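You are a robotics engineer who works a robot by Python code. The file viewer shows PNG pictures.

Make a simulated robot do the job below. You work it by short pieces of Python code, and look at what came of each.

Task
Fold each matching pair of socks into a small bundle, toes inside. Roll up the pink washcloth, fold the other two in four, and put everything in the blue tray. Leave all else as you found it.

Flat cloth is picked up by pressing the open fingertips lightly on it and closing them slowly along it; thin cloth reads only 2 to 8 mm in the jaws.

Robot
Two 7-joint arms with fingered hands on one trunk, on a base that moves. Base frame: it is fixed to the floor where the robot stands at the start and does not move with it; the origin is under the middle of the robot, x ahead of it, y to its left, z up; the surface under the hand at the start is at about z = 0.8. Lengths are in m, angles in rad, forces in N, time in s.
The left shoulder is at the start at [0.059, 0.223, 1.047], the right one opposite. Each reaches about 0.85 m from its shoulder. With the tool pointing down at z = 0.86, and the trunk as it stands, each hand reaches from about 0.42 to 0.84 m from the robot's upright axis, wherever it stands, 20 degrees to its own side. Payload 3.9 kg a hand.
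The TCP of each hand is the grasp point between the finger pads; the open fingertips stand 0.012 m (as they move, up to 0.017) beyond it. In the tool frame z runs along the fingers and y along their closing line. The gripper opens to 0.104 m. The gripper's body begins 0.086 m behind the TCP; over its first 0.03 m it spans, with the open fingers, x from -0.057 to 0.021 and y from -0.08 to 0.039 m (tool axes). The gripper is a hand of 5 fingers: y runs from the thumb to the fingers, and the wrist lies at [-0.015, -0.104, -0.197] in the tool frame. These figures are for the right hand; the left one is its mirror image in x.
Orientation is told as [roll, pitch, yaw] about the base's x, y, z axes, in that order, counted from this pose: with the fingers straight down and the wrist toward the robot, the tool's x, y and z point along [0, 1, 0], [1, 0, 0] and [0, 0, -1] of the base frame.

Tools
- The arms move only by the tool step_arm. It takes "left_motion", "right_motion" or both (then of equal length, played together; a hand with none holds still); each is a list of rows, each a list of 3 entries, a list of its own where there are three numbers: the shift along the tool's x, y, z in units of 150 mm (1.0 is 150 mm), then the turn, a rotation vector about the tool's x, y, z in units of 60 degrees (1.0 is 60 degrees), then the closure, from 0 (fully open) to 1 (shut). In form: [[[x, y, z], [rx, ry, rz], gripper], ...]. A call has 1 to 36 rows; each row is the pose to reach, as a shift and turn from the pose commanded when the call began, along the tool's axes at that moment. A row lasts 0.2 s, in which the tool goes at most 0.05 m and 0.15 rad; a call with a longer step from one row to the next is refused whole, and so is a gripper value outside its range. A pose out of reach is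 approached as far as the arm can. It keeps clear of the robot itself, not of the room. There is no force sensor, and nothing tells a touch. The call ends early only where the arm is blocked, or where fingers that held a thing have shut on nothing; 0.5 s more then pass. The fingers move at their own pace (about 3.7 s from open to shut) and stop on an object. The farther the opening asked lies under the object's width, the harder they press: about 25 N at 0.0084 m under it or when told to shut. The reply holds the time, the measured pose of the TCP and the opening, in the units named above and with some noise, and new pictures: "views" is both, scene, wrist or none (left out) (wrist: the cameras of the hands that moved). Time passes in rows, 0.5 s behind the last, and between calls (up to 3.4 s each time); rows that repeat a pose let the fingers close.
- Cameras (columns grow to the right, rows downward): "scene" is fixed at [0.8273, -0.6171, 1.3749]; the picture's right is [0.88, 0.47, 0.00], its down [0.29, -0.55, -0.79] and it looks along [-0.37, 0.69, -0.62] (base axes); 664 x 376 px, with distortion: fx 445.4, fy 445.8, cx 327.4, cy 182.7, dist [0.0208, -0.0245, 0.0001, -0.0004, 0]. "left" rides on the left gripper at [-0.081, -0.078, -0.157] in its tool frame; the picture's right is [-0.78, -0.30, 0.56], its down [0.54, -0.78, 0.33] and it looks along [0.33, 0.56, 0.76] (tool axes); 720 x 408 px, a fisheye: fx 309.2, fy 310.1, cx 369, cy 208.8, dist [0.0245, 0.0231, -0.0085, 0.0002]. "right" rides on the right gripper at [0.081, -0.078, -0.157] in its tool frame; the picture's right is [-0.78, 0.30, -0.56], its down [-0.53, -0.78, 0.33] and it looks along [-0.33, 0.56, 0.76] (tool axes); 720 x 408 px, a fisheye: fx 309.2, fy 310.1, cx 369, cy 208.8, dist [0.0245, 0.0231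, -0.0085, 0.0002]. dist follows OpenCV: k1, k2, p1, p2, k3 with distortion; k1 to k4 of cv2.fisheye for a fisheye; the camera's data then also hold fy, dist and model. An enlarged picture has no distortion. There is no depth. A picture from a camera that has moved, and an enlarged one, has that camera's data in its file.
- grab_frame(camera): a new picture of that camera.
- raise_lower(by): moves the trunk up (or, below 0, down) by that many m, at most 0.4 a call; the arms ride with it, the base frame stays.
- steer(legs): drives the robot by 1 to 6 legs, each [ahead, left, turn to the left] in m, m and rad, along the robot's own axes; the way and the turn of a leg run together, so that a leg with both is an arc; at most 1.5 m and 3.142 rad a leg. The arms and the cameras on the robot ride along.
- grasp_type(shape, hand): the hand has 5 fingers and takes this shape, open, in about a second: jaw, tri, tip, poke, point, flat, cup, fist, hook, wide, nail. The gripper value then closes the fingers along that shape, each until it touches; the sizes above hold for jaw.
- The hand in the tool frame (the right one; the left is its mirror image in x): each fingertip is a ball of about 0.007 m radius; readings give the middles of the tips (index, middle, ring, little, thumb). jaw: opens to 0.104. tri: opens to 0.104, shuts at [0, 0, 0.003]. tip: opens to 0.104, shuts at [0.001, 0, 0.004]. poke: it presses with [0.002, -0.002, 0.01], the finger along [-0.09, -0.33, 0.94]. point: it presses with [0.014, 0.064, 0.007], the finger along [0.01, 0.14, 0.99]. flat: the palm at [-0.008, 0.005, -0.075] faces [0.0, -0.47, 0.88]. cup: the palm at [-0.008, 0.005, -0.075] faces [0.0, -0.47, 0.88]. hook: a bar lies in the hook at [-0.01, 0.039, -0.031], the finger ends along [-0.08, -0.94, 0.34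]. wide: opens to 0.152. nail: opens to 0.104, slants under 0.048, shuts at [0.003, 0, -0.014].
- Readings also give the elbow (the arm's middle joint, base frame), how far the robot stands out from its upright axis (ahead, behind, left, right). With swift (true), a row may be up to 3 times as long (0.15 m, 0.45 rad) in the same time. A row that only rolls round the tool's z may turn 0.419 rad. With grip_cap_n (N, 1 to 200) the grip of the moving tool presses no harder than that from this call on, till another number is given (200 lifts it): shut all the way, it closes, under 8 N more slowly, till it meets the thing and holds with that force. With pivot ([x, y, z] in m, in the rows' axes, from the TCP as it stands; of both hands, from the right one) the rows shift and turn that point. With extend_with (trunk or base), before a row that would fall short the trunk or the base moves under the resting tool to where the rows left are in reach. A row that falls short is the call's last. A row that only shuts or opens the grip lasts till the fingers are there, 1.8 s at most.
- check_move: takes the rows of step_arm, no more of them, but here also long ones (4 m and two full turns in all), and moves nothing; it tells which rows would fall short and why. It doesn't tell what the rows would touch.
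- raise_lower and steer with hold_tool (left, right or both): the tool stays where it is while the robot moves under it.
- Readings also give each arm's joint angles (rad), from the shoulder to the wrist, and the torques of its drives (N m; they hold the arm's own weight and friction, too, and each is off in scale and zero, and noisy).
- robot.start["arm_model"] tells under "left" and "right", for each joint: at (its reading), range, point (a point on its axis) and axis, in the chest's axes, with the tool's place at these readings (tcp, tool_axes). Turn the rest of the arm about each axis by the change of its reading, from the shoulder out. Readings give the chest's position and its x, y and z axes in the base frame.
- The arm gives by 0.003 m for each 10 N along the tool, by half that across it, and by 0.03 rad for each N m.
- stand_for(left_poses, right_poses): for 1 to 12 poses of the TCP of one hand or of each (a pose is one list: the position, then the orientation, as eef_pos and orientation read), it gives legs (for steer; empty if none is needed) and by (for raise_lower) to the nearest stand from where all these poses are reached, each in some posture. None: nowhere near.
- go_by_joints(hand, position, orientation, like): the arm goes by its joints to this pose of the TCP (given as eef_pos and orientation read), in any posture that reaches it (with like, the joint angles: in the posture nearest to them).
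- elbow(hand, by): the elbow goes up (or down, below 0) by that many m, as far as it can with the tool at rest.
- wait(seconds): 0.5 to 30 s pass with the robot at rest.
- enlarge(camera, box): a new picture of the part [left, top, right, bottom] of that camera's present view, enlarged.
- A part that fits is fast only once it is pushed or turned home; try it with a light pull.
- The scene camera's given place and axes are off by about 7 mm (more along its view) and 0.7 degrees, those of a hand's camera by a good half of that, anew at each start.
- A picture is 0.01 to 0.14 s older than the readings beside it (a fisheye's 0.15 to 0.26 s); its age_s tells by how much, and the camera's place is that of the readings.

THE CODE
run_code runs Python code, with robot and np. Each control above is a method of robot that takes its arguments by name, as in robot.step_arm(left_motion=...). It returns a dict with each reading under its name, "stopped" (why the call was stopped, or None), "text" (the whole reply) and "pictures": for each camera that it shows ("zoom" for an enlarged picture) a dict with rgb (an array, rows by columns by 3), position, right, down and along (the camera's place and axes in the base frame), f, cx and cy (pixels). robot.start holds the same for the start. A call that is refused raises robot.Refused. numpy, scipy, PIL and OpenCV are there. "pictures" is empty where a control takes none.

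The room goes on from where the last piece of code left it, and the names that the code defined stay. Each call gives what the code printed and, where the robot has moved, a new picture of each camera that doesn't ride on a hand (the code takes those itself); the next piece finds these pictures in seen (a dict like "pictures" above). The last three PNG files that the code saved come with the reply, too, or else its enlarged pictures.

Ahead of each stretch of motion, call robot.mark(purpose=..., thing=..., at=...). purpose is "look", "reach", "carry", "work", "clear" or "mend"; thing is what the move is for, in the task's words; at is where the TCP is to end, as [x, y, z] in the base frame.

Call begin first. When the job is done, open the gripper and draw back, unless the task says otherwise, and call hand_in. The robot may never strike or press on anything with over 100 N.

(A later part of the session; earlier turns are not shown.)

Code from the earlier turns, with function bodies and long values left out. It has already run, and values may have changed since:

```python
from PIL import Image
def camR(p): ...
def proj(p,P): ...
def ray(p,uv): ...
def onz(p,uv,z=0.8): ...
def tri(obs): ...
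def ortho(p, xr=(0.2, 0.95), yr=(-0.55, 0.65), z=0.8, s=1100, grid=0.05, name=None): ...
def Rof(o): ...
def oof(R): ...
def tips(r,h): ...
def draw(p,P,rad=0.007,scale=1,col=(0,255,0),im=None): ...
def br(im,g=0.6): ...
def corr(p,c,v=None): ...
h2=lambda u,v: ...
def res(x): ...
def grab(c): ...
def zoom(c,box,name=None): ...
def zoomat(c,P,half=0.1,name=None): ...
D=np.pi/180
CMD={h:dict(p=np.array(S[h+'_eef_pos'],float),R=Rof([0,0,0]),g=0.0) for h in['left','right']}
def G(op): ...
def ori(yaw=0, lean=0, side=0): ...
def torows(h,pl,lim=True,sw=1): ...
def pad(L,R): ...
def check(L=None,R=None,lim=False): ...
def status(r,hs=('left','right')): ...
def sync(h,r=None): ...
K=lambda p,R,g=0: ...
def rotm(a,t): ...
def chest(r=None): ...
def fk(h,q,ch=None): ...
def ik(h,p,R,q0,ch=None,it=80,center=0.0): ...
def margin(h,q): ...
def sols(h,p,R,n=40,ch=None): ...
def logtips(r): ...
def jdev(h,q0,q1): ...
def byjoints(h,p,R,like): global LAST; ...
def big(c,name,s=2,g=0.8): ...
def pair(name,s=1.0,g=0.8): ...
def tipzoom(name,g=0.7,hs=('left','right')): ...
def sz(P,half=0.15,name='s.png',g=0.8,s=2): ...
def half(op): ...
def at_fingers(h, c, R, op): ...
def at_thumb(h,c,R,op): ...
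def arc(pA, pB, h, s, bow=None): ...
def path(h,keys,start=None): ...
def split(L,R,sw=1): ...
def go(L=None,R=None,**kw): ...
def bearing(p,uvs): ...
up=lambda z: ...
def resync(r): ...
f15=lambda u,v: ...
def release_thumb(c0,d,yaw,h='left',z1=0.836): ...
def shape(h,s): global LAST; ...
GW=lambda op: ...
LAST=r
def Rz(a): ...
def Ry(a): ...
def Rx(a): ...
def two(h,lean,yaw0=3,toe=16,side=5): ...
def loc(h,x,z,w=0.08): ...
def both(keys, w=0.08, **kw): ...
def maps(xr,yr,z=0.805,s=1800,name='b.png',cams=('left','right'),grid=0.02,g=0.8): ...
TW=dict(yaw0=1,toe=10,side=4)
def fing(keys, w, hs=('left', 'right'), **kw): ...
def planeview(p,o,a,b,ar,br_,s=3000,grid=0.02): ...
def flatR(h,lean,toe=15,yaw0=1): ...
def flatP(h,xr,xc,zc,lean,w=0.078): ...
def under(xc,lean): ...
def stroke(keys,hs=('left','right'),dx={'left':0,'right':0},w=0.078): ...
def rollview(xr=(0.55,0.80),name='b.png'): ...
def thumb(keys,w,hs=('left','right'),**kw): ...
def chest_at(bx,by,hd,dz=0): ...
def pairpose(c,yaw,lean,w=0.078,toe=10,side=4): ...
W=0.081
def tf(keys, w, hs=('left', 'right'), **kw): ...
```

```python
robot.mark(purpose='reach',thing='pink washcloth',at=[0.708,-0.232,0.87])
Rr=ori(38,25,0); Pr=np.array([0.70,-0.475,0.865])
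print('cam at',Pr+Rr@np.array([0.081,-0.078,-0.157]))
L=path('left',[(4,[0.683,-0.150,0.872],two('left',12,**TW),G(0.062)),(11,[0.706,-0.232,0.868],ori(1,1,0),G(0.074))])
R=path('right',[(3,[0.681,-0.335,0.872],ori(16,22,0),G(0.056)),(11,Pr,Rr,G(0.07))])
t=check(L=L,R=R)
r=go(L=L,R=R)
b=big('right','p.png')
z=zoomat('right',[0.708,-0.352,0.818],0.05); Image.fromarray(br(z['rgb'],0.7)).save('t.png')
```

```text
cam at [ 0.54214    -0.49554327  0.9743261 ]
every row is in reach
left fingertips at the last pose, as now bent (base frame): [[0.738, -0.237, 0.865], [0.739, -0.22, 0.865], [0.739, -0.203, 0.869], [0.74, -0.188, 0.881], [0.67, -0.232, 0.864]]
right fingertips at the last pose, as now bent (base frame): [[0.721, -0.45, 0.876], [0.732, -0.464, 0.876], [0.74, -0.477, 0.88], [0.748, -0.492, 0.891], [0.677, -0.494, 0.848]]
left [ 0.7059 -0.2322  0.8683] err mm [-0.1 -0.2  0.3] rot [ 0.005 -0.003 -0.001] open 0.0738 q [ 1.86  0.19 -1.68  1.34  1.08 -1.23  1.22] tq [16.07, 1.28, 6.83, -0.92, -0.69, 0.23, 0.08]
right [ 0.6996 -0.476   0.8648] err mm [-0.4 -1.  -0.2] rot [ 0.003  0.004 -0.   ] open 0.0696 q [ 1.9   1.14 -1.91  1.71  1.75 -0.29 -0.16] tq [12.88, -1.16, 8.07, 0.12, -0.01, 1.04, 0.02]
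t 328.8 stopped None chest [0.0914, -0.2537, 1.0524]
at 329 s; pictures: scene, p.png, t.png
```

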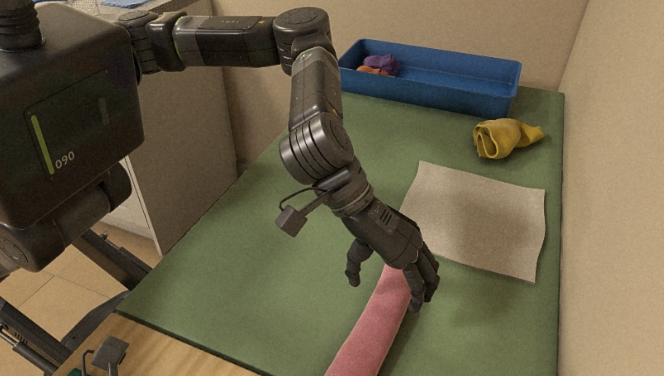

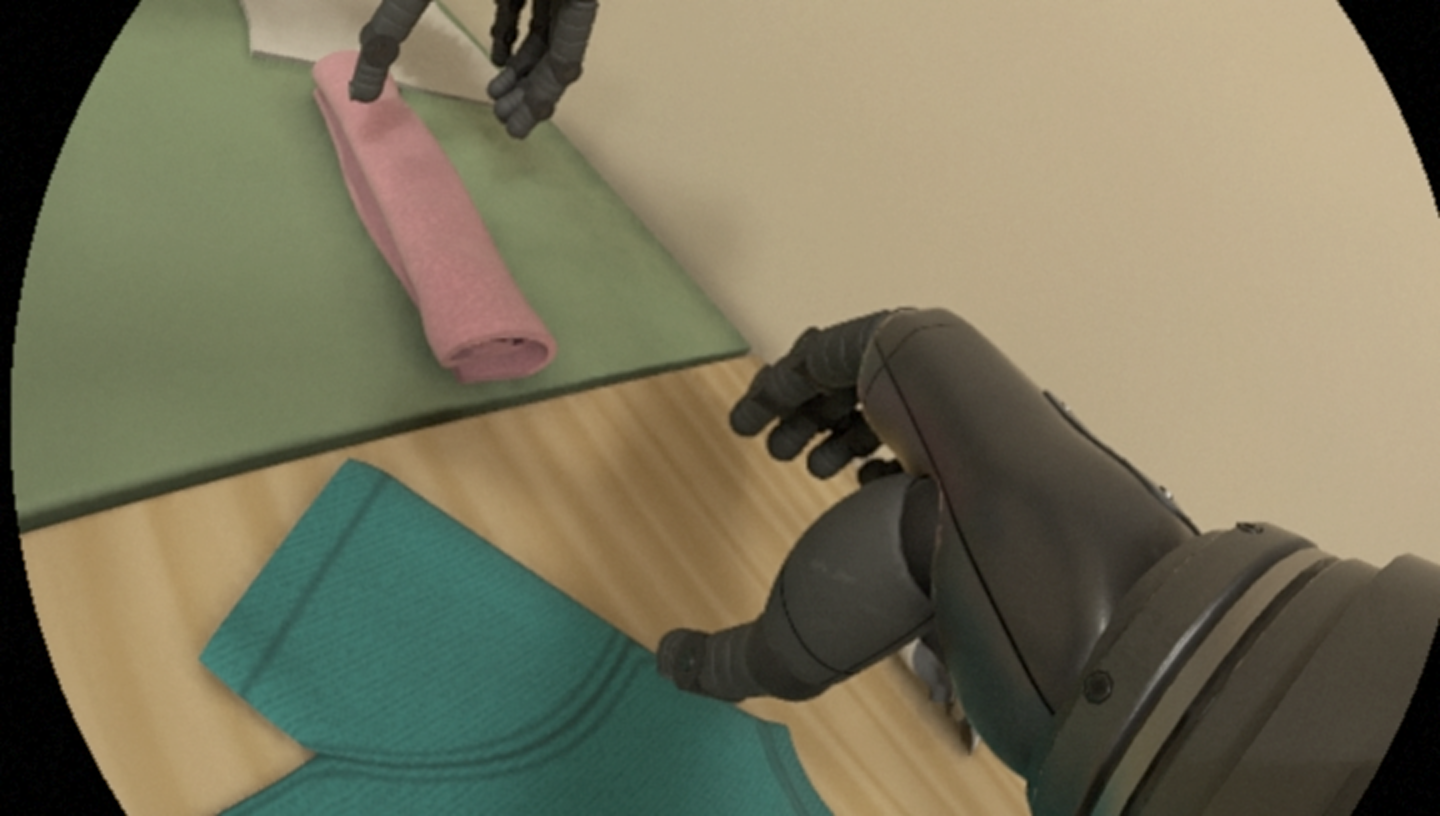

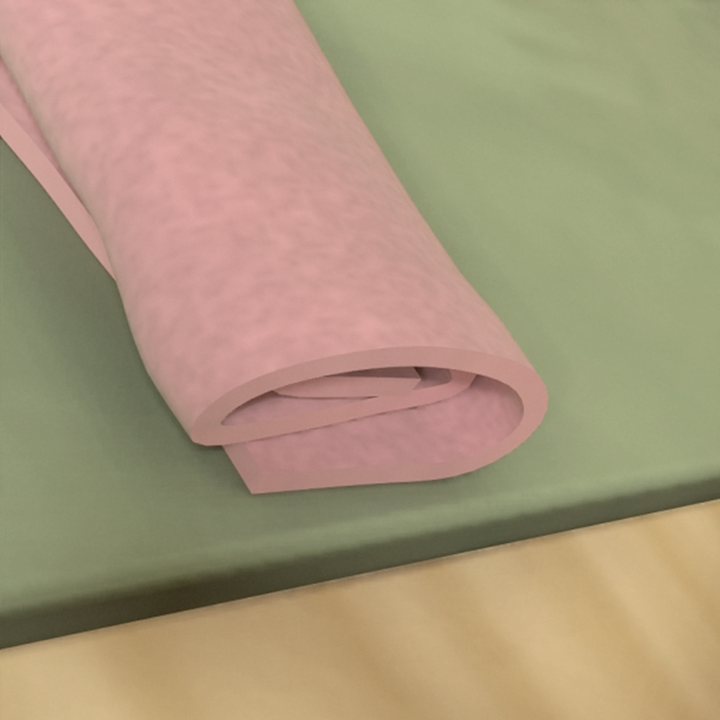

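```python
Rg=ori(0.5,1,0)
r=go(L=path('left',[(4,[0.7075,-0.234,0.826],Rg,G(0.072)),(6,[0.7075,-0.234,0.8135],Rg,G(0.070)),(16,None,None,G(0.028)),(18,[0.7075,-0.234,0.816],None,G(0.021)),(22,None,None,1.0),(24,None,None,1.0)]),grip_cap_n=6)
print(np.round(tips(r,'left'),4))
b=big('right','p.png')
z=zoomat('right',[0.708,-0.33,0.825],0.07); Image.fromarray(br(z['rgb'],0.7)).save('t.png')
c=sz([0.70,-0.22,0.82],0.17)
```

```text
left [ 0.707  -0.2339  0.8166] err mm [-0.5  0.1  0.6] rot [ 0.005  0.    -0.002] open 0.0166 q [ 1.78  0.18 -1.73  1.33  1.01 -1.17  1.26] tq [15.42, 0.67, 5.84, -0.56, -0.43, 0.08, 0.0]
t 334.7 stopped None chest [0.0918, -0.2535, 1.0508]
[[ 0.7218 -0.2396  0.8141]
 [ 0.7227 -0.2227  0.8138]
 [ 0.7187 -0.2068  0.8165]
 [ 0.72   -0.1908  0.8286]
 [ 0.6955 -0.2338  0.8148]]
at 335 s; pictures: scene, p.png, t.png, s.png
```

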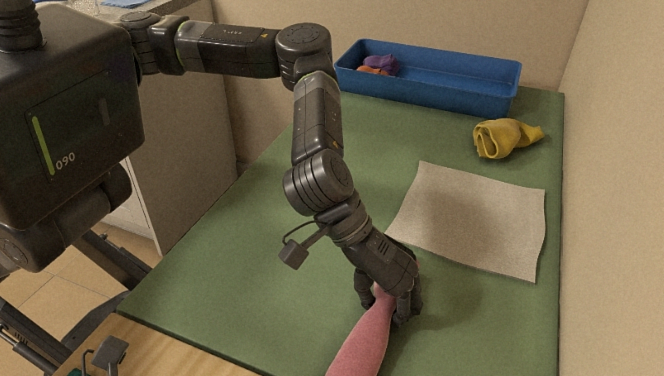

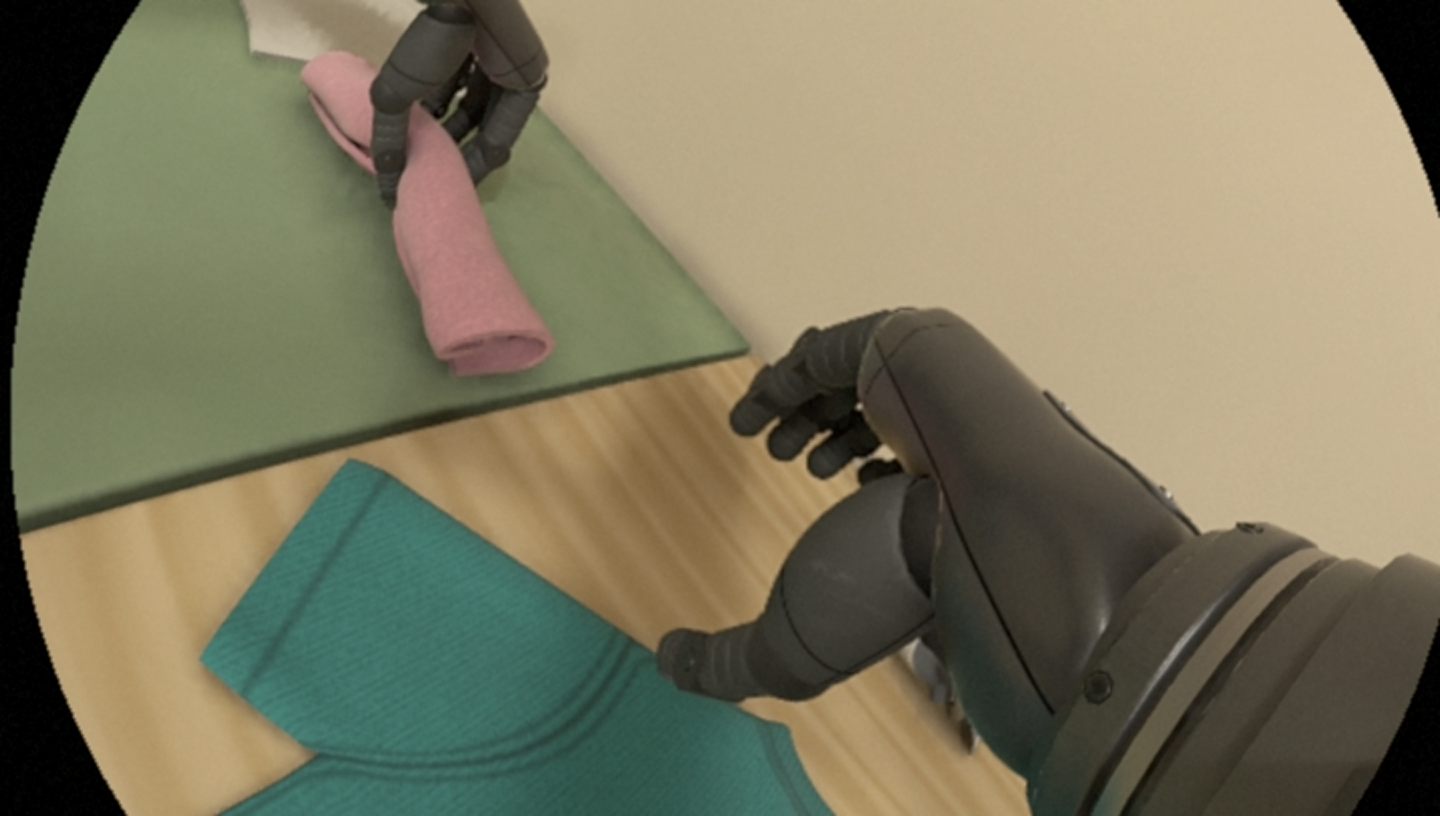

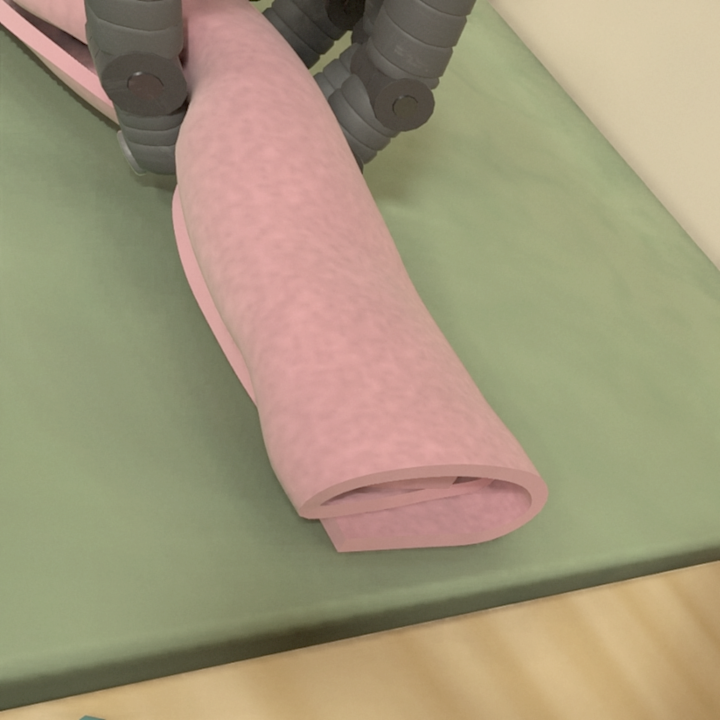

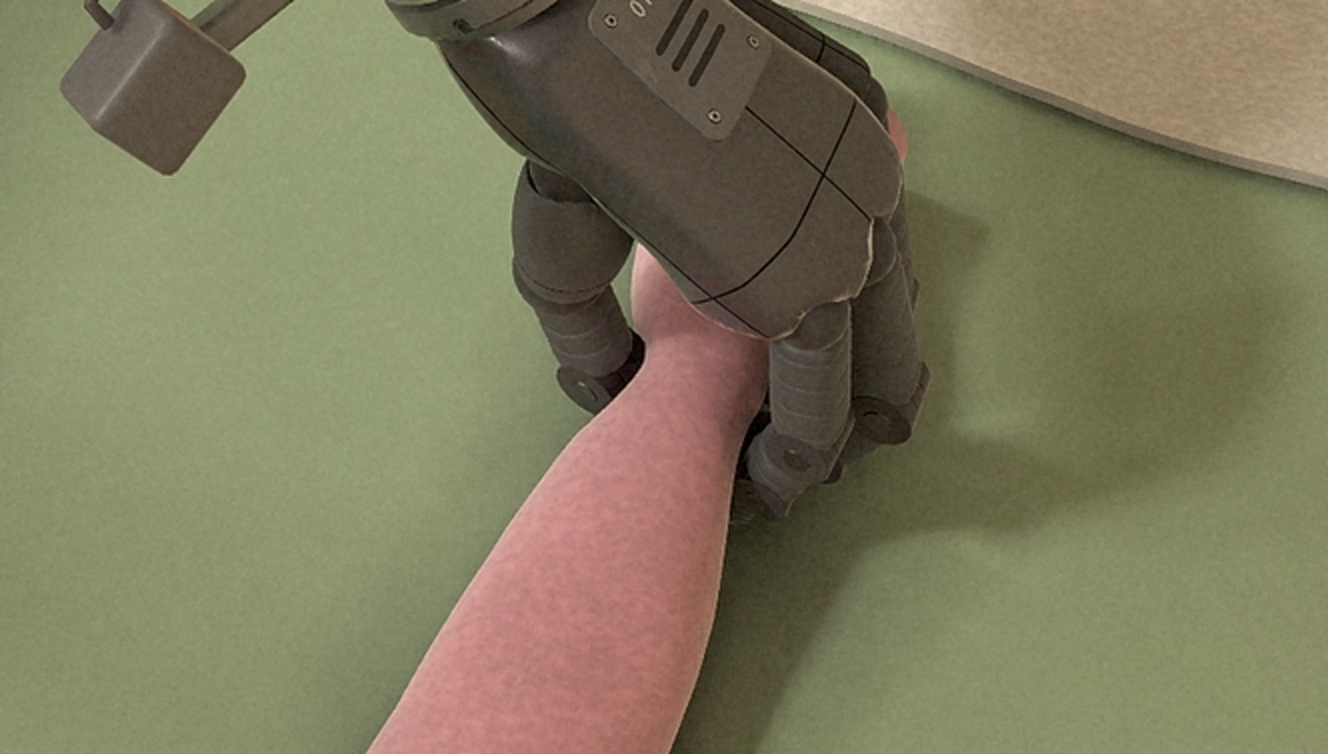

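```python
robot.mark(purpose='carry',thing='pink washcloth',at=[0.61,0.585,0.825])
r=go(L=path('left',[(3,[0.706,-0.233,0.835],None,1.0),(7,[0.695,-0.225,0.880],ori(3,3,0),1.0)]))
b=big('right','p.png')
c=sz([0.69,-0.22,0.87],0.2)
a=big('left','a.png',1.5)
q0=np.array(LAST['left_joint angles'])
for bx,by,hd in [(0.045,0.04,4.6),(0.045,0.08,4.6),(0.04,0.12,4.6),(0.04,0.16,4.6)]:
    ch=chest_at(bx,by,hd)
    for lean in (0,15):
        qq=q0.copy(); c0=np.array([bx,by,0])+Rz(hd)@np.array([0.63,-0.02,0.93])
        for s_ in np.linspace(0,1,12):
            P=c0+(np.array([0.605,0.59,0.825])-c0)*np.array([s_,s_,s_**4]); qq,e,J=ik('left',P,ori(3+91.6*s_,lean),qq,ch,center=0.03)
        print(bx,by,lean,f'e={e:.3f} q={qq.round(2)} elbow={J[3].round(2)} wrist={J[5].round(2)}')
```

```text
left [ 0.6946 -0.2245  0.8801] err mm [-0.4  0.5  0.1] rot [-0.     0.003 -0.003] open 0.0126 q [ 1.89  0.23 -1.69  1.44  1.05 -1.27  1.3 ] tq [16.25, 1.65, 7.07, -0.77, -0.62, 0.18, -0.04]
t 337.2 stopped None chest [0.0916, -0.2535, 1.0519]
0.045 0.04 0 e=0.000 q=[ 1.77  0.86 -1.7   1.14  1.01 -1.66  1.84] elbow=[0.3  0.52 1.05] wrist=[0.6  0.48 1.02]
0.045 0.04 15 e=0.000 q=[ 1.74  0.81 -1.76  1.21  0.8  -1.76  1.96] elbow=[0.31 0.51 1.04] wrist=[0.6  0.44 0.99]
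0.045 0.08 0 e=0.000 q=[ 1.81  0.83 -1.76  1.23  1.06 -1.7   1.95] elbow=[0.31 0.56 1.06] wrist=[0.6  0.48 1.02]
0.045 0.08 15 e=0.000 q=[ 1.79  0.76 -1.84  1.27  0.88 -1.81  2.06] elbow=[0.32 0.54 1.05] wrist=[0.6  0.44 0.99]
0.04 0.12 0 e=0.000 q=[ 1.84  0.78 -1.81  1.27  1.11 -1.73  2.04] elbow=[0.31 0.58 1.06] wrist=[0.6  0.48 1.02]
0.04 0.12 15 e=0.000 q=[ 1.83  0.68 -1.9   1.29  0.96 -1.84  2.14] elbow=[0.33 0.56 1.06] wrist=[0.6  0.44 0.99]
0.04 0.16 0 e=0.000 q=[ 1.87  0.72 -1.86  1.32  1.17 -1.76  2.14] elbow=[0.33 0.61 1.07] wrist=[0.6  0.48 1.02]
0.04 0.16 15 e=0.000 q=[ 1.87  0.61 -1.97  1.32  1.05 -1.87  2.23] elbow=[0.35 0.58 1.07] wrist=[0.6  0.44 0.99]
at 338 s; pictures: scene, p.png, s.png, a.png
```

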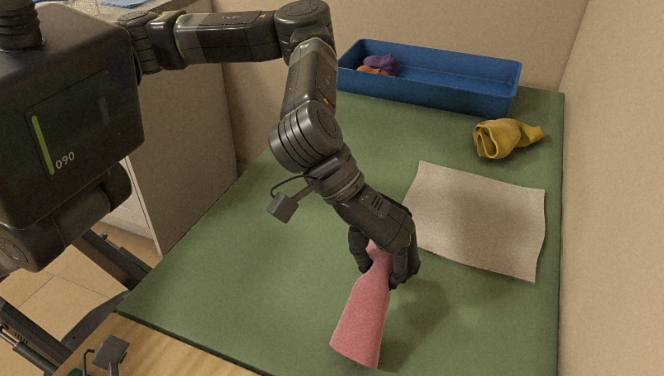

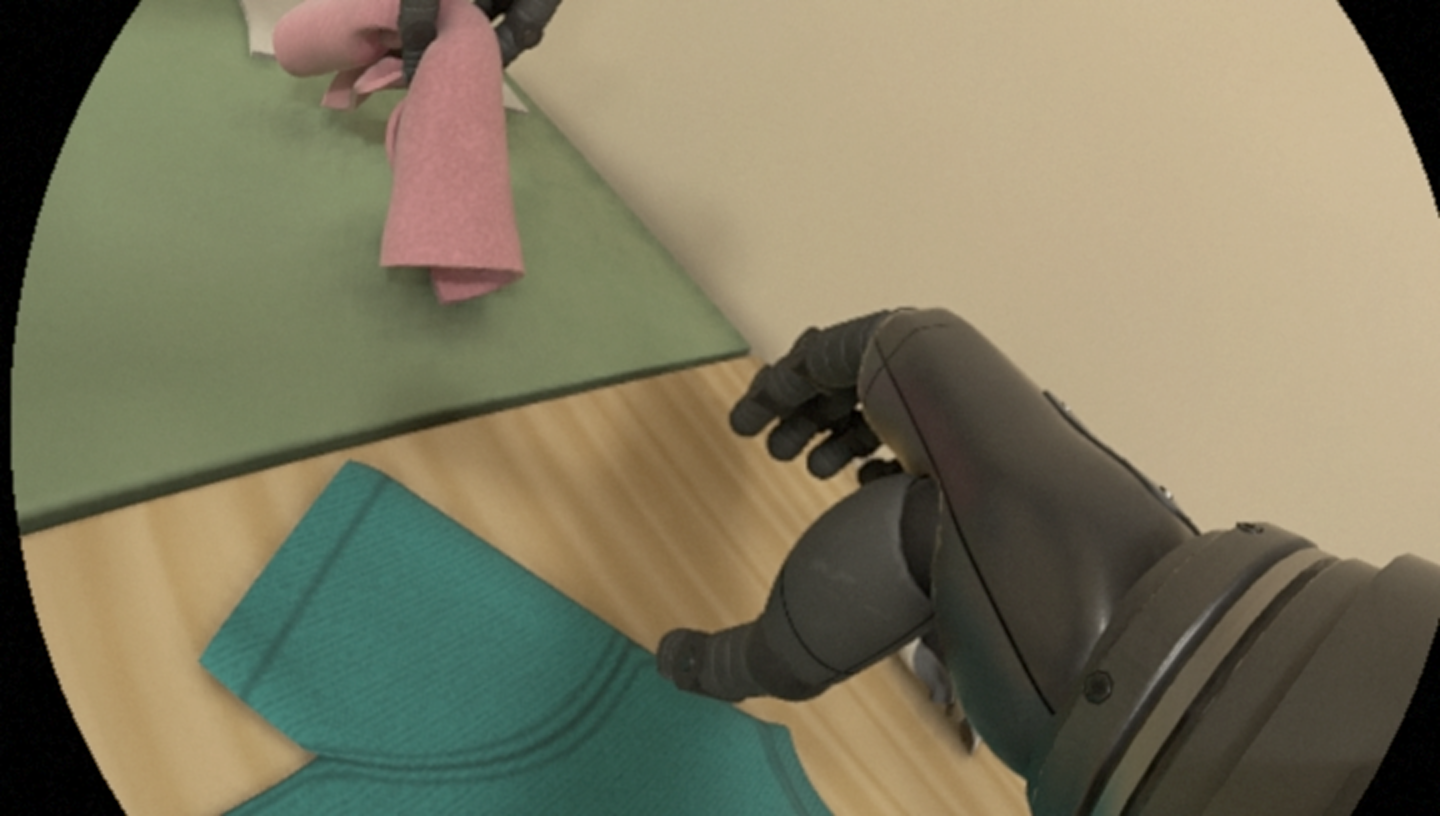

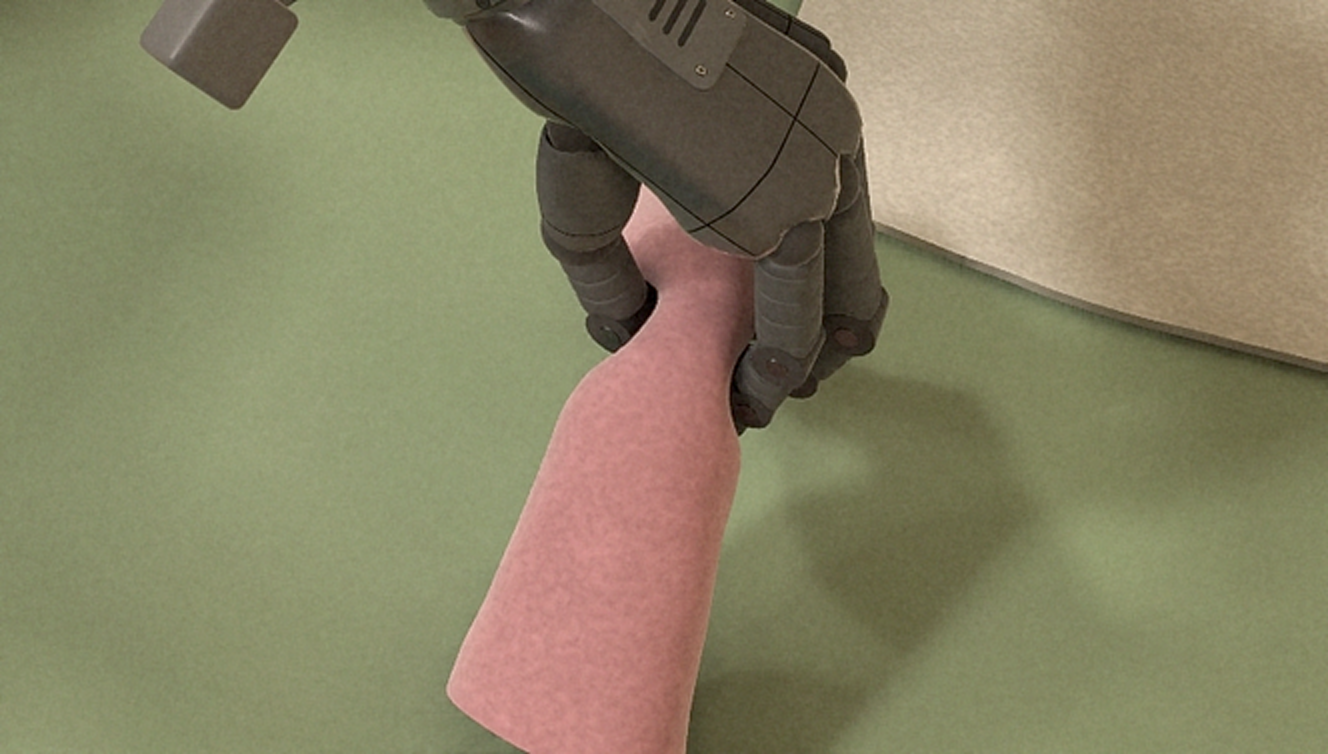

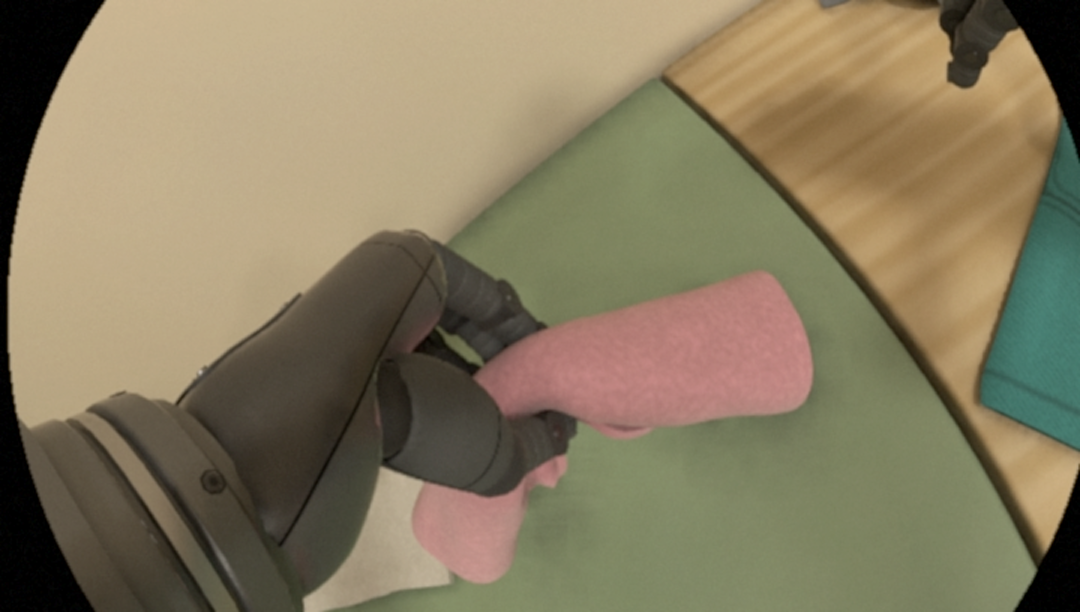

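```python
z1=zoom('right',[120,0,280,160]); z2=zoom('left',[260,250,410,400])
Image.fromarray(np.hstack([br(z1['rgb'],0.7),br(z2['rgb'],0.7)])).save('t.png')
s=grab('scene'); a=grab('left'); b=grab('right')
print('right end near',tri([(s,(330,346)),(b,(191,133))]))
print('right end far',tri([(s,(377,367)),(b,(261,137)),(a,(512,183))]))
print('left end near',tri([(a,(322,386)),(b,(140,22))]))
```

```text
right end near (array([ 0.6640803 , -0.30937591,  0.81966949]), [np.float64(0.003332884025226152), np.float64(0.0033328840252262177)])
right end far (array([ 0.72998188, -0.32051785,  0.82934256]), [np.float64(0.006803614579408573), np.float64(0.0028255995511056366), np.float64(0.007474915948817139)])
left end near (array([ 0.64060269, -0.13216881,  0.83721187]), [np.float64(0.0018433318932033216), np.float64(0.0018433318932032346)])
at 338 s; pictures: t.png
```

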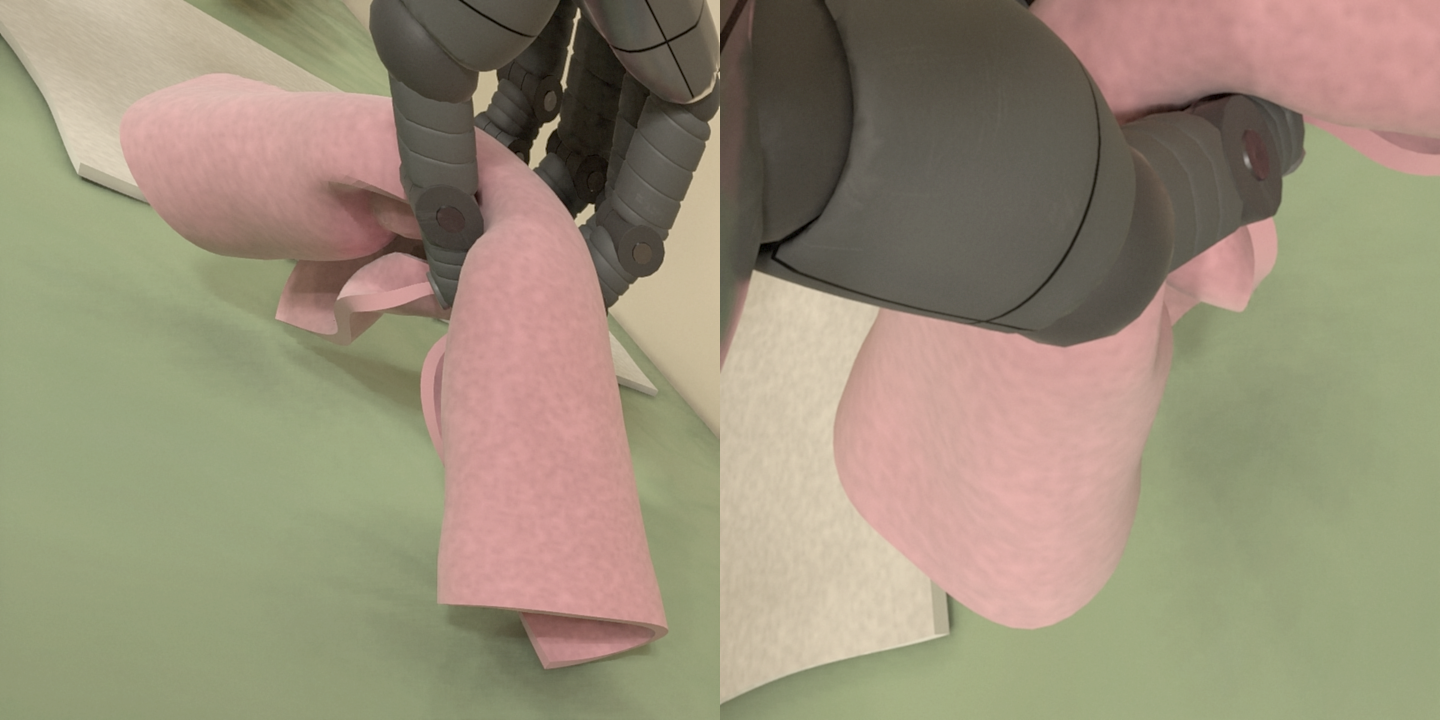

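```python
L=path('left',[(4,[0.682,-0.200,0.930],ori(10,3,0),1.0),(9,[0.650,-0.120,0.985],ori(32,3,0),1.0)])
R=path('right',[(9,[0.64,-0.44,0.90],ori(15,10,0),G(0.06))])
r=go(L=L,R=R,grip_cap_n=5)
c=sz([0.65,-0.12,0.94],0.22)
b=big('right','p.png',1.5)
```

```text
left [ 0.6491 -0.1198  0.9858] err mm [-0.9  0.2  0.8] rot [ 0.005  0.001 -0.001] open 0.0121 q [ 2.1   0.39 -1.63  1.59  1.2  -1.71  1.62] tq [14.16, 1.22, 6.1, -2.24, -0.86, -0.01, -0.01]
right [ 0.6389 -0.4402  0.9003] err mm [-1.1 -0.2  0.3] rot [ 0.004 -0.     0.004] open 0.0597 q [ 2.14  1.04 -1.94  2.03  1.06 -0.91  1.01] tq [12.53, -2.78, 7.36, -1.29, -0.49, 0.58, -0.07]
t 340.3 stopped None chest [0.0917, -0.2529, 1.0507]
at 340 s; pictures: scene, s.png, p.png
```

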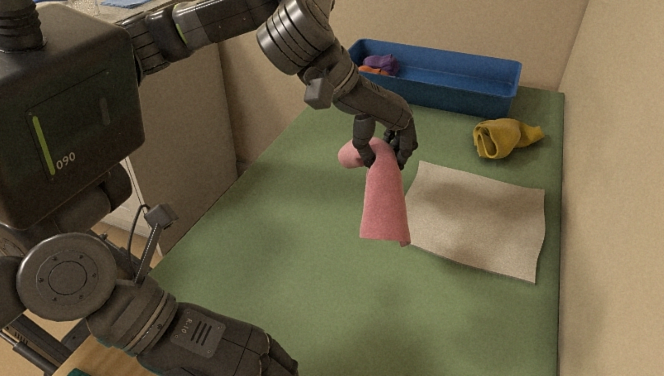

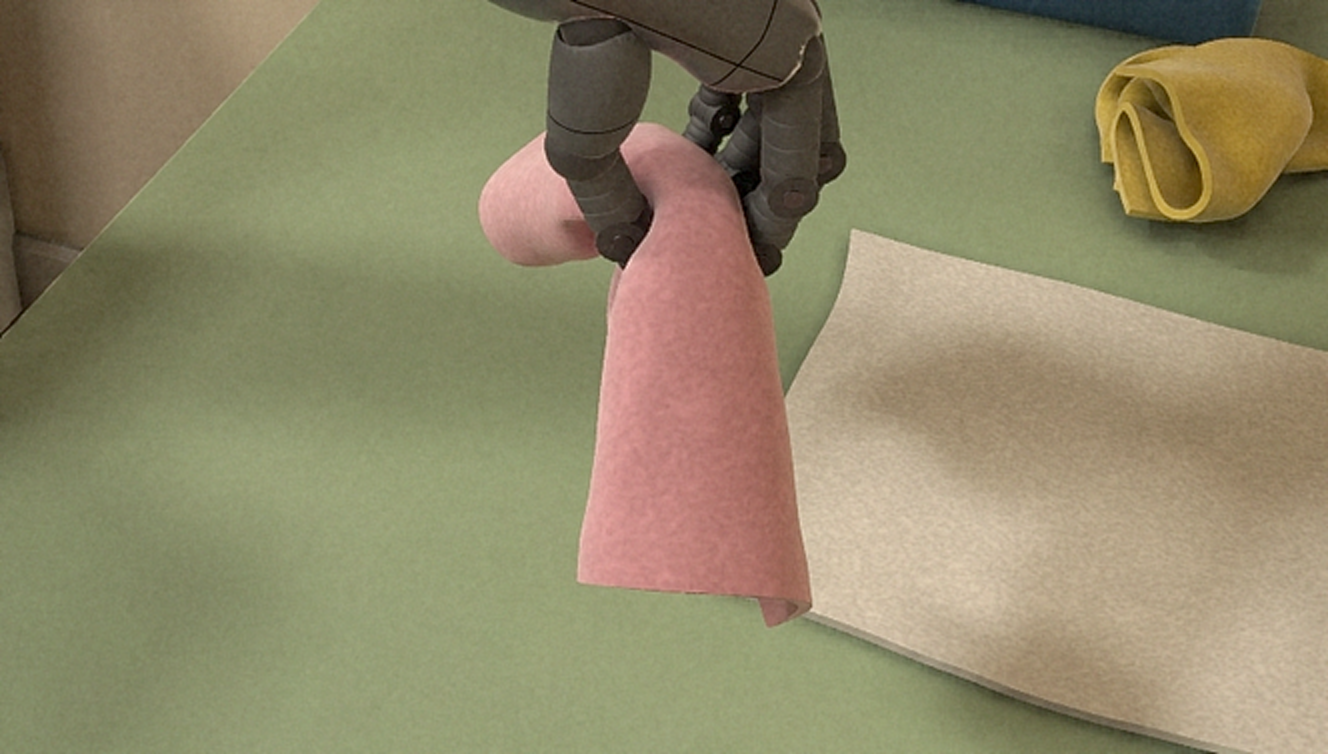

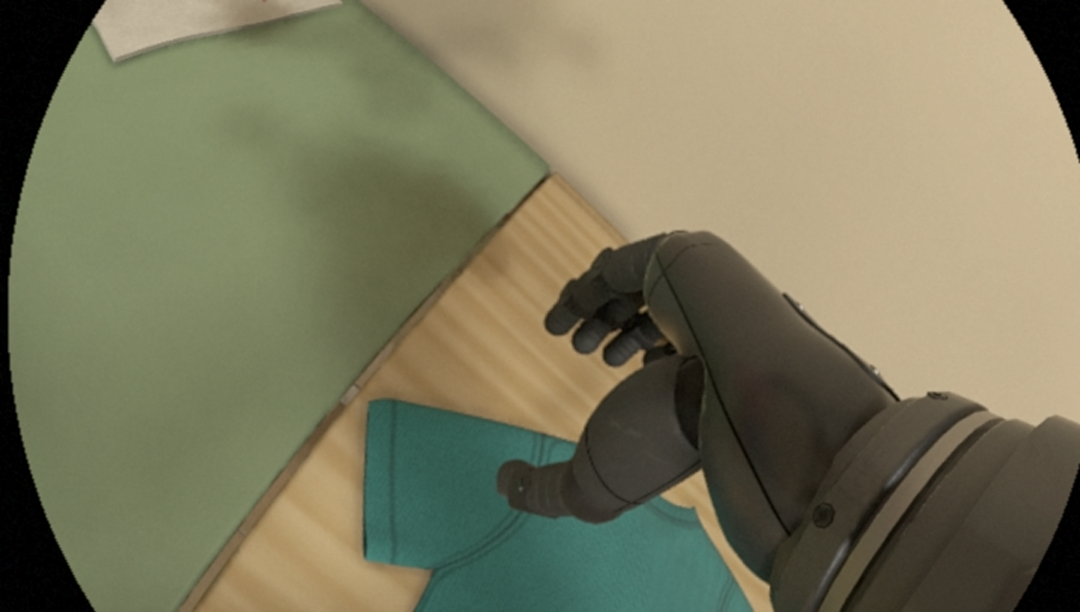

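```python
r=robot.steer(legs=[[0.0,0.296,0.0]]); LAST=r; g0={h:CMD[h]['g'] for h in CMD}; resync(r)
for h in CMD: CMD[h]['g']=g0[h]
print(r['stopped'],r['robot x, y, heading'],r['left_eef_pos'],r['left_opening'],r['right_eef_pos'])
L=path('left',[(6,[0.622,0.36,0.985],ori(66,3,0),1.0),(11,[0.610,0.535,0.975],ori(90,3,0),1.0)])
t=check(L=L)
```

```text
None [0.047, 0.0467, 0.068] [0.629, 0.1802, 0.9852] 0.0121 [0.6201, -0.1412, 0.9005]
every row is in reach
left fingertips at the last pose, as now bent (base frame): [[0.616, 0.547, 0.971], [0.599, 0.549, 0.972], [0.582, 0.544, 0.975], [0.568, 0.544, 0.987], [0.61, 0.526, 0.972]]
at 343 s; pictures: scene
```

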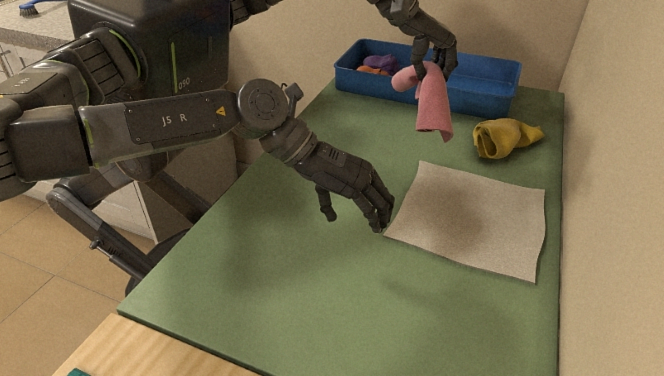

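```python
L=path('left',[(6,[0.622,0.36,0.988],ori(66,3,0),1.0),(11,[0.612,0.535,0.978],ori(88,3,0),1.0)])
r=go(L=L)
a=big('left','a.png',2)
c=sz([0.58,0.53,0.89],0.26)
o=ortho(a,xr=(0.3,0.85),yr=(0.36,0.72),z=0.87,s=1500,grid=0.02)
o2=ortho(a,xr=(0.3,0.85),yr=(0.36,0.72),z=0.805,s=1500,grid=0.02)
Image.fromarray(br(np.hstack([o,o2]),0.7)).save('b.png')
```

```text
left [0.6118 0.5353 0.9774] err mm [-0.2  0.3 -0.6] rot [ 0.002 -0.002  0.003] open 0.012 q [ 2.2   0.79 -1.93  1.25  1.19 -1.82  1.78] tq [14.17, -2.69, 5.59, -1.55, -0.89, -0.23, 0.1]
t 345.7 stopped None chest [0.0715, 0.0458, 1.0512]
at 347 s; pictures: scene, a.png, s.png, b.png
```

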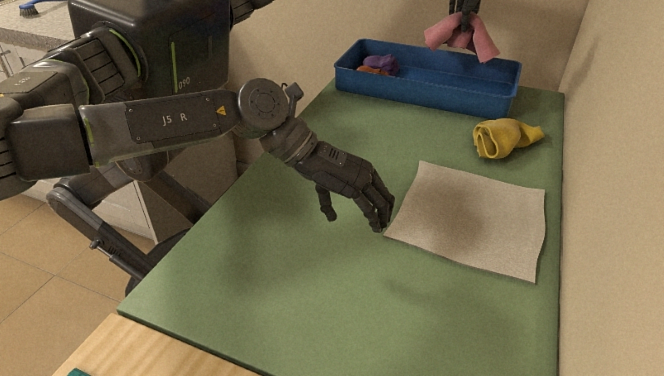

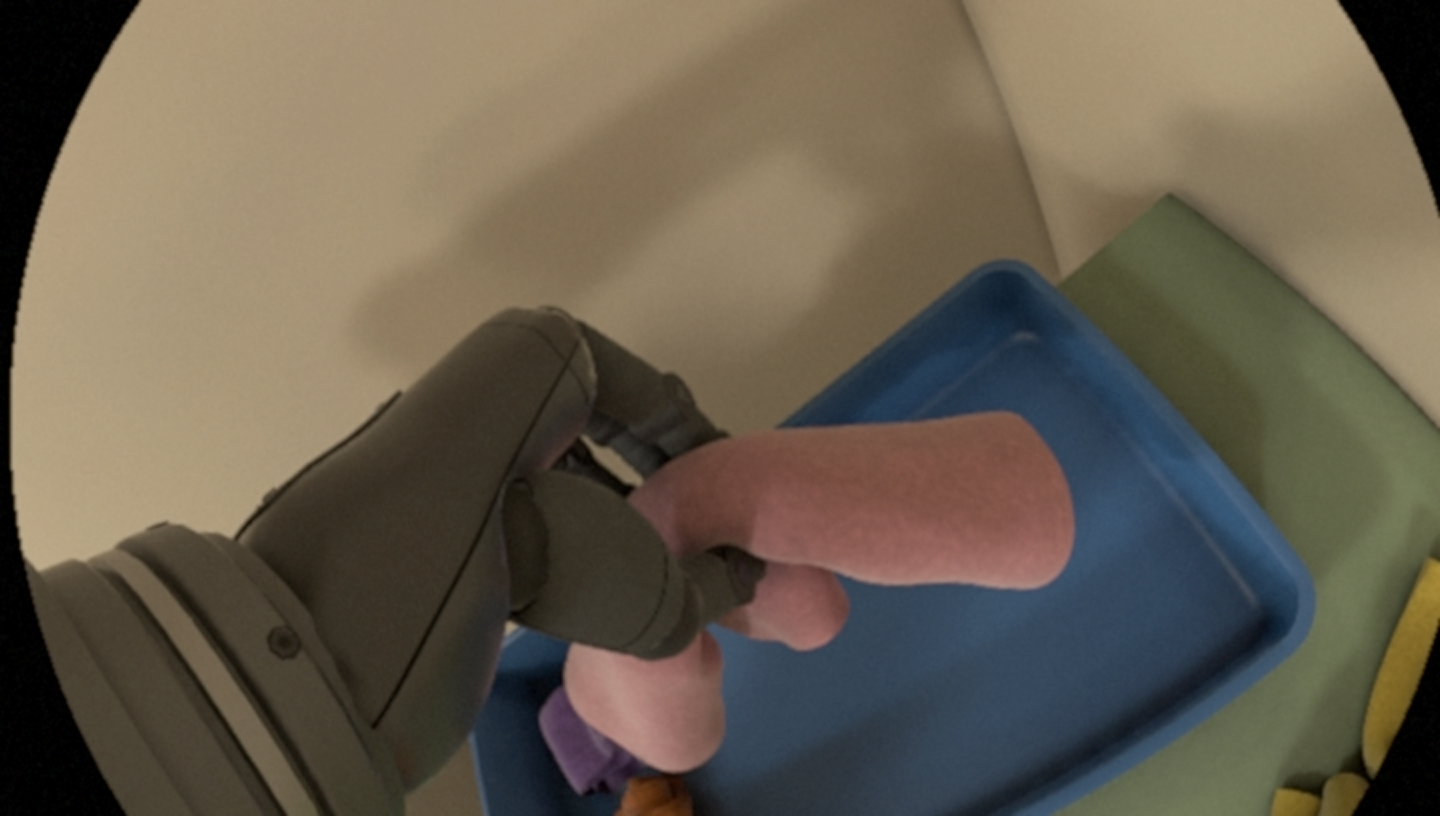

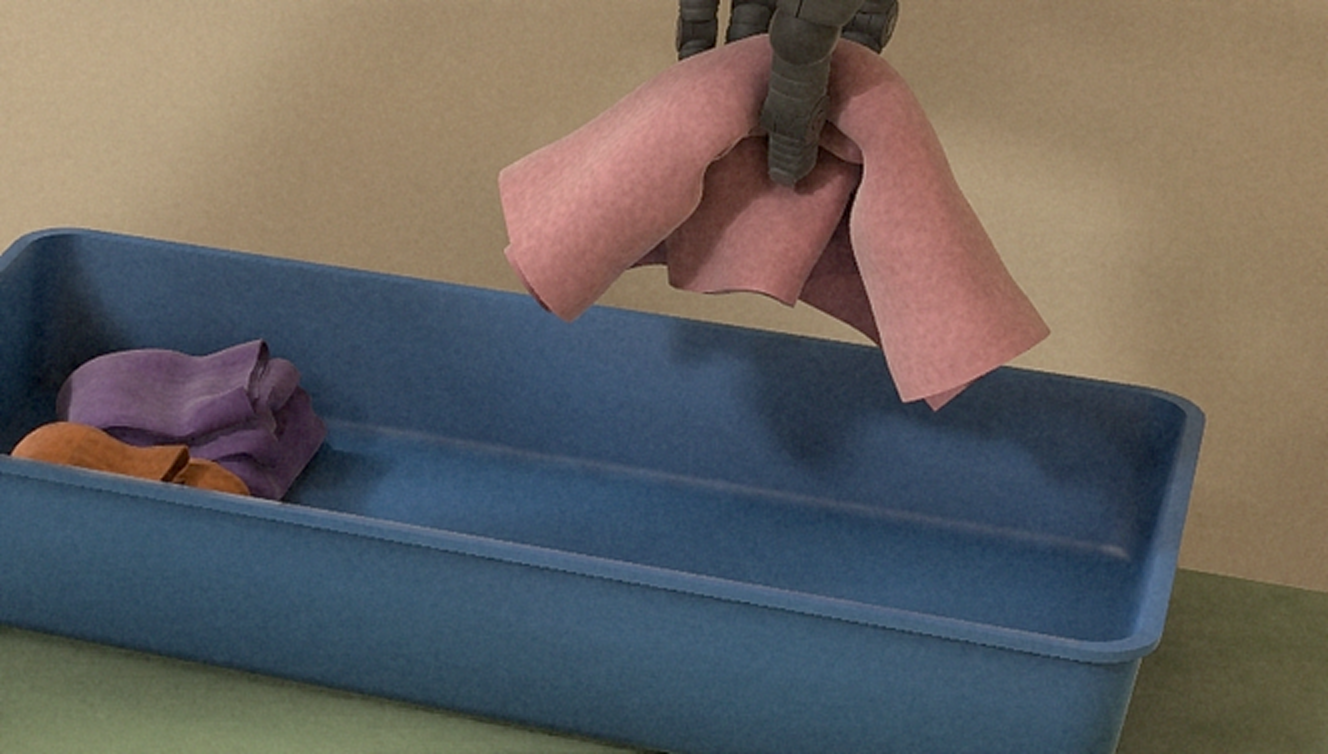

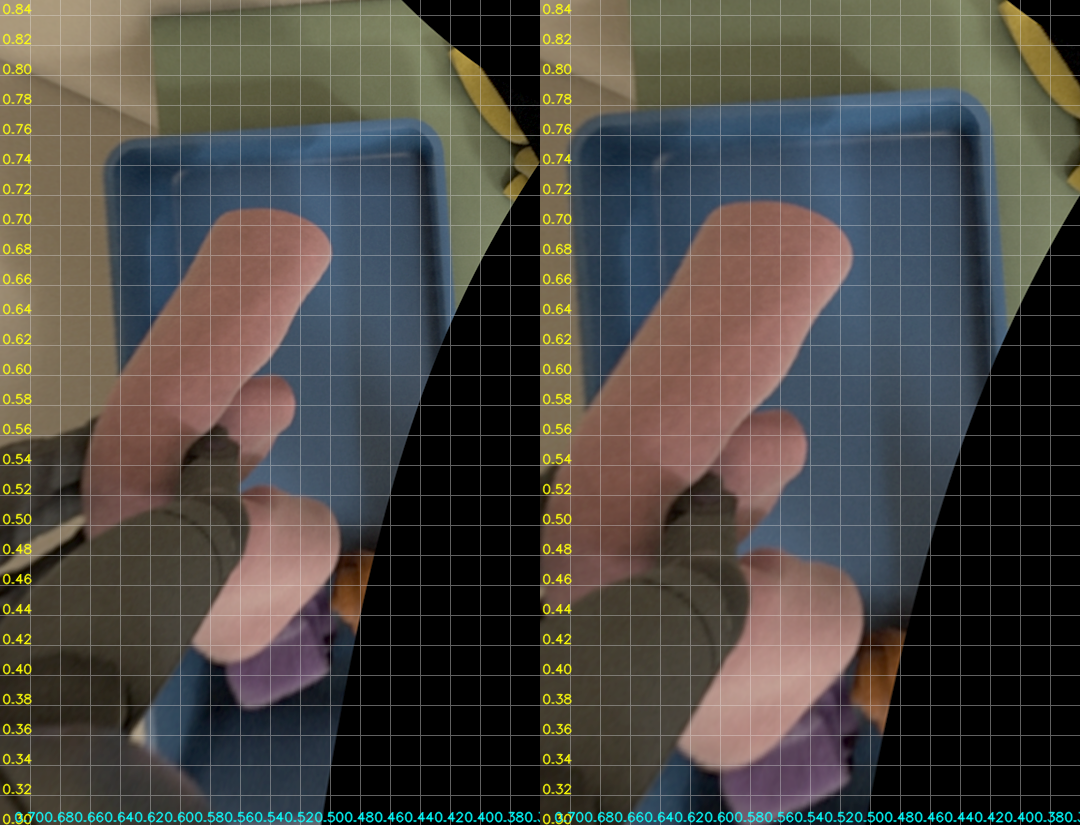

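```python
L=path('left',[(4,[0.630,0.548,0.910],ori(90,5,0),1.0),(7,[0.622,0.558,0.872],ori(90,8,0),1.0),(11,[0.610,0.576,0.840],ori(90,12,0),1.0),(14,[0.605,0.588,0.822],ori(90,14,0),1.0)])
t=check(L=L)
r=go(L=L)
a=big('left','a.png',2)
c=sz([0.58,0.55,0.84],0.24)
```

```text
every row is in reach
left fingertips at the last pose, as now bent (base frame): [[0.611, 0.599, 0.821], [0.594, 0.601, 0.822], [0.577, 0.596, 0.824], [0.563, 0.594, 0.835], [0.605, 0.58, 0.819]]
left [0.6057 0.5879 0.8215] err mm [ 0.7 -0.1 -0.5] rot [-0.005 -0.004 -0.005] open 0.0118 q [ 1.93  0.84 -2.06  1.31  0.96 -1.62  2.02] tq [13.96, -0.13, 5.3, -1.56, -0.81, -0.45, -0.01]
t 350.6 stopped None chest [0.072, 0.0459, 1.0499]
at 351 s; pictures: scene, a.png, s.png
```

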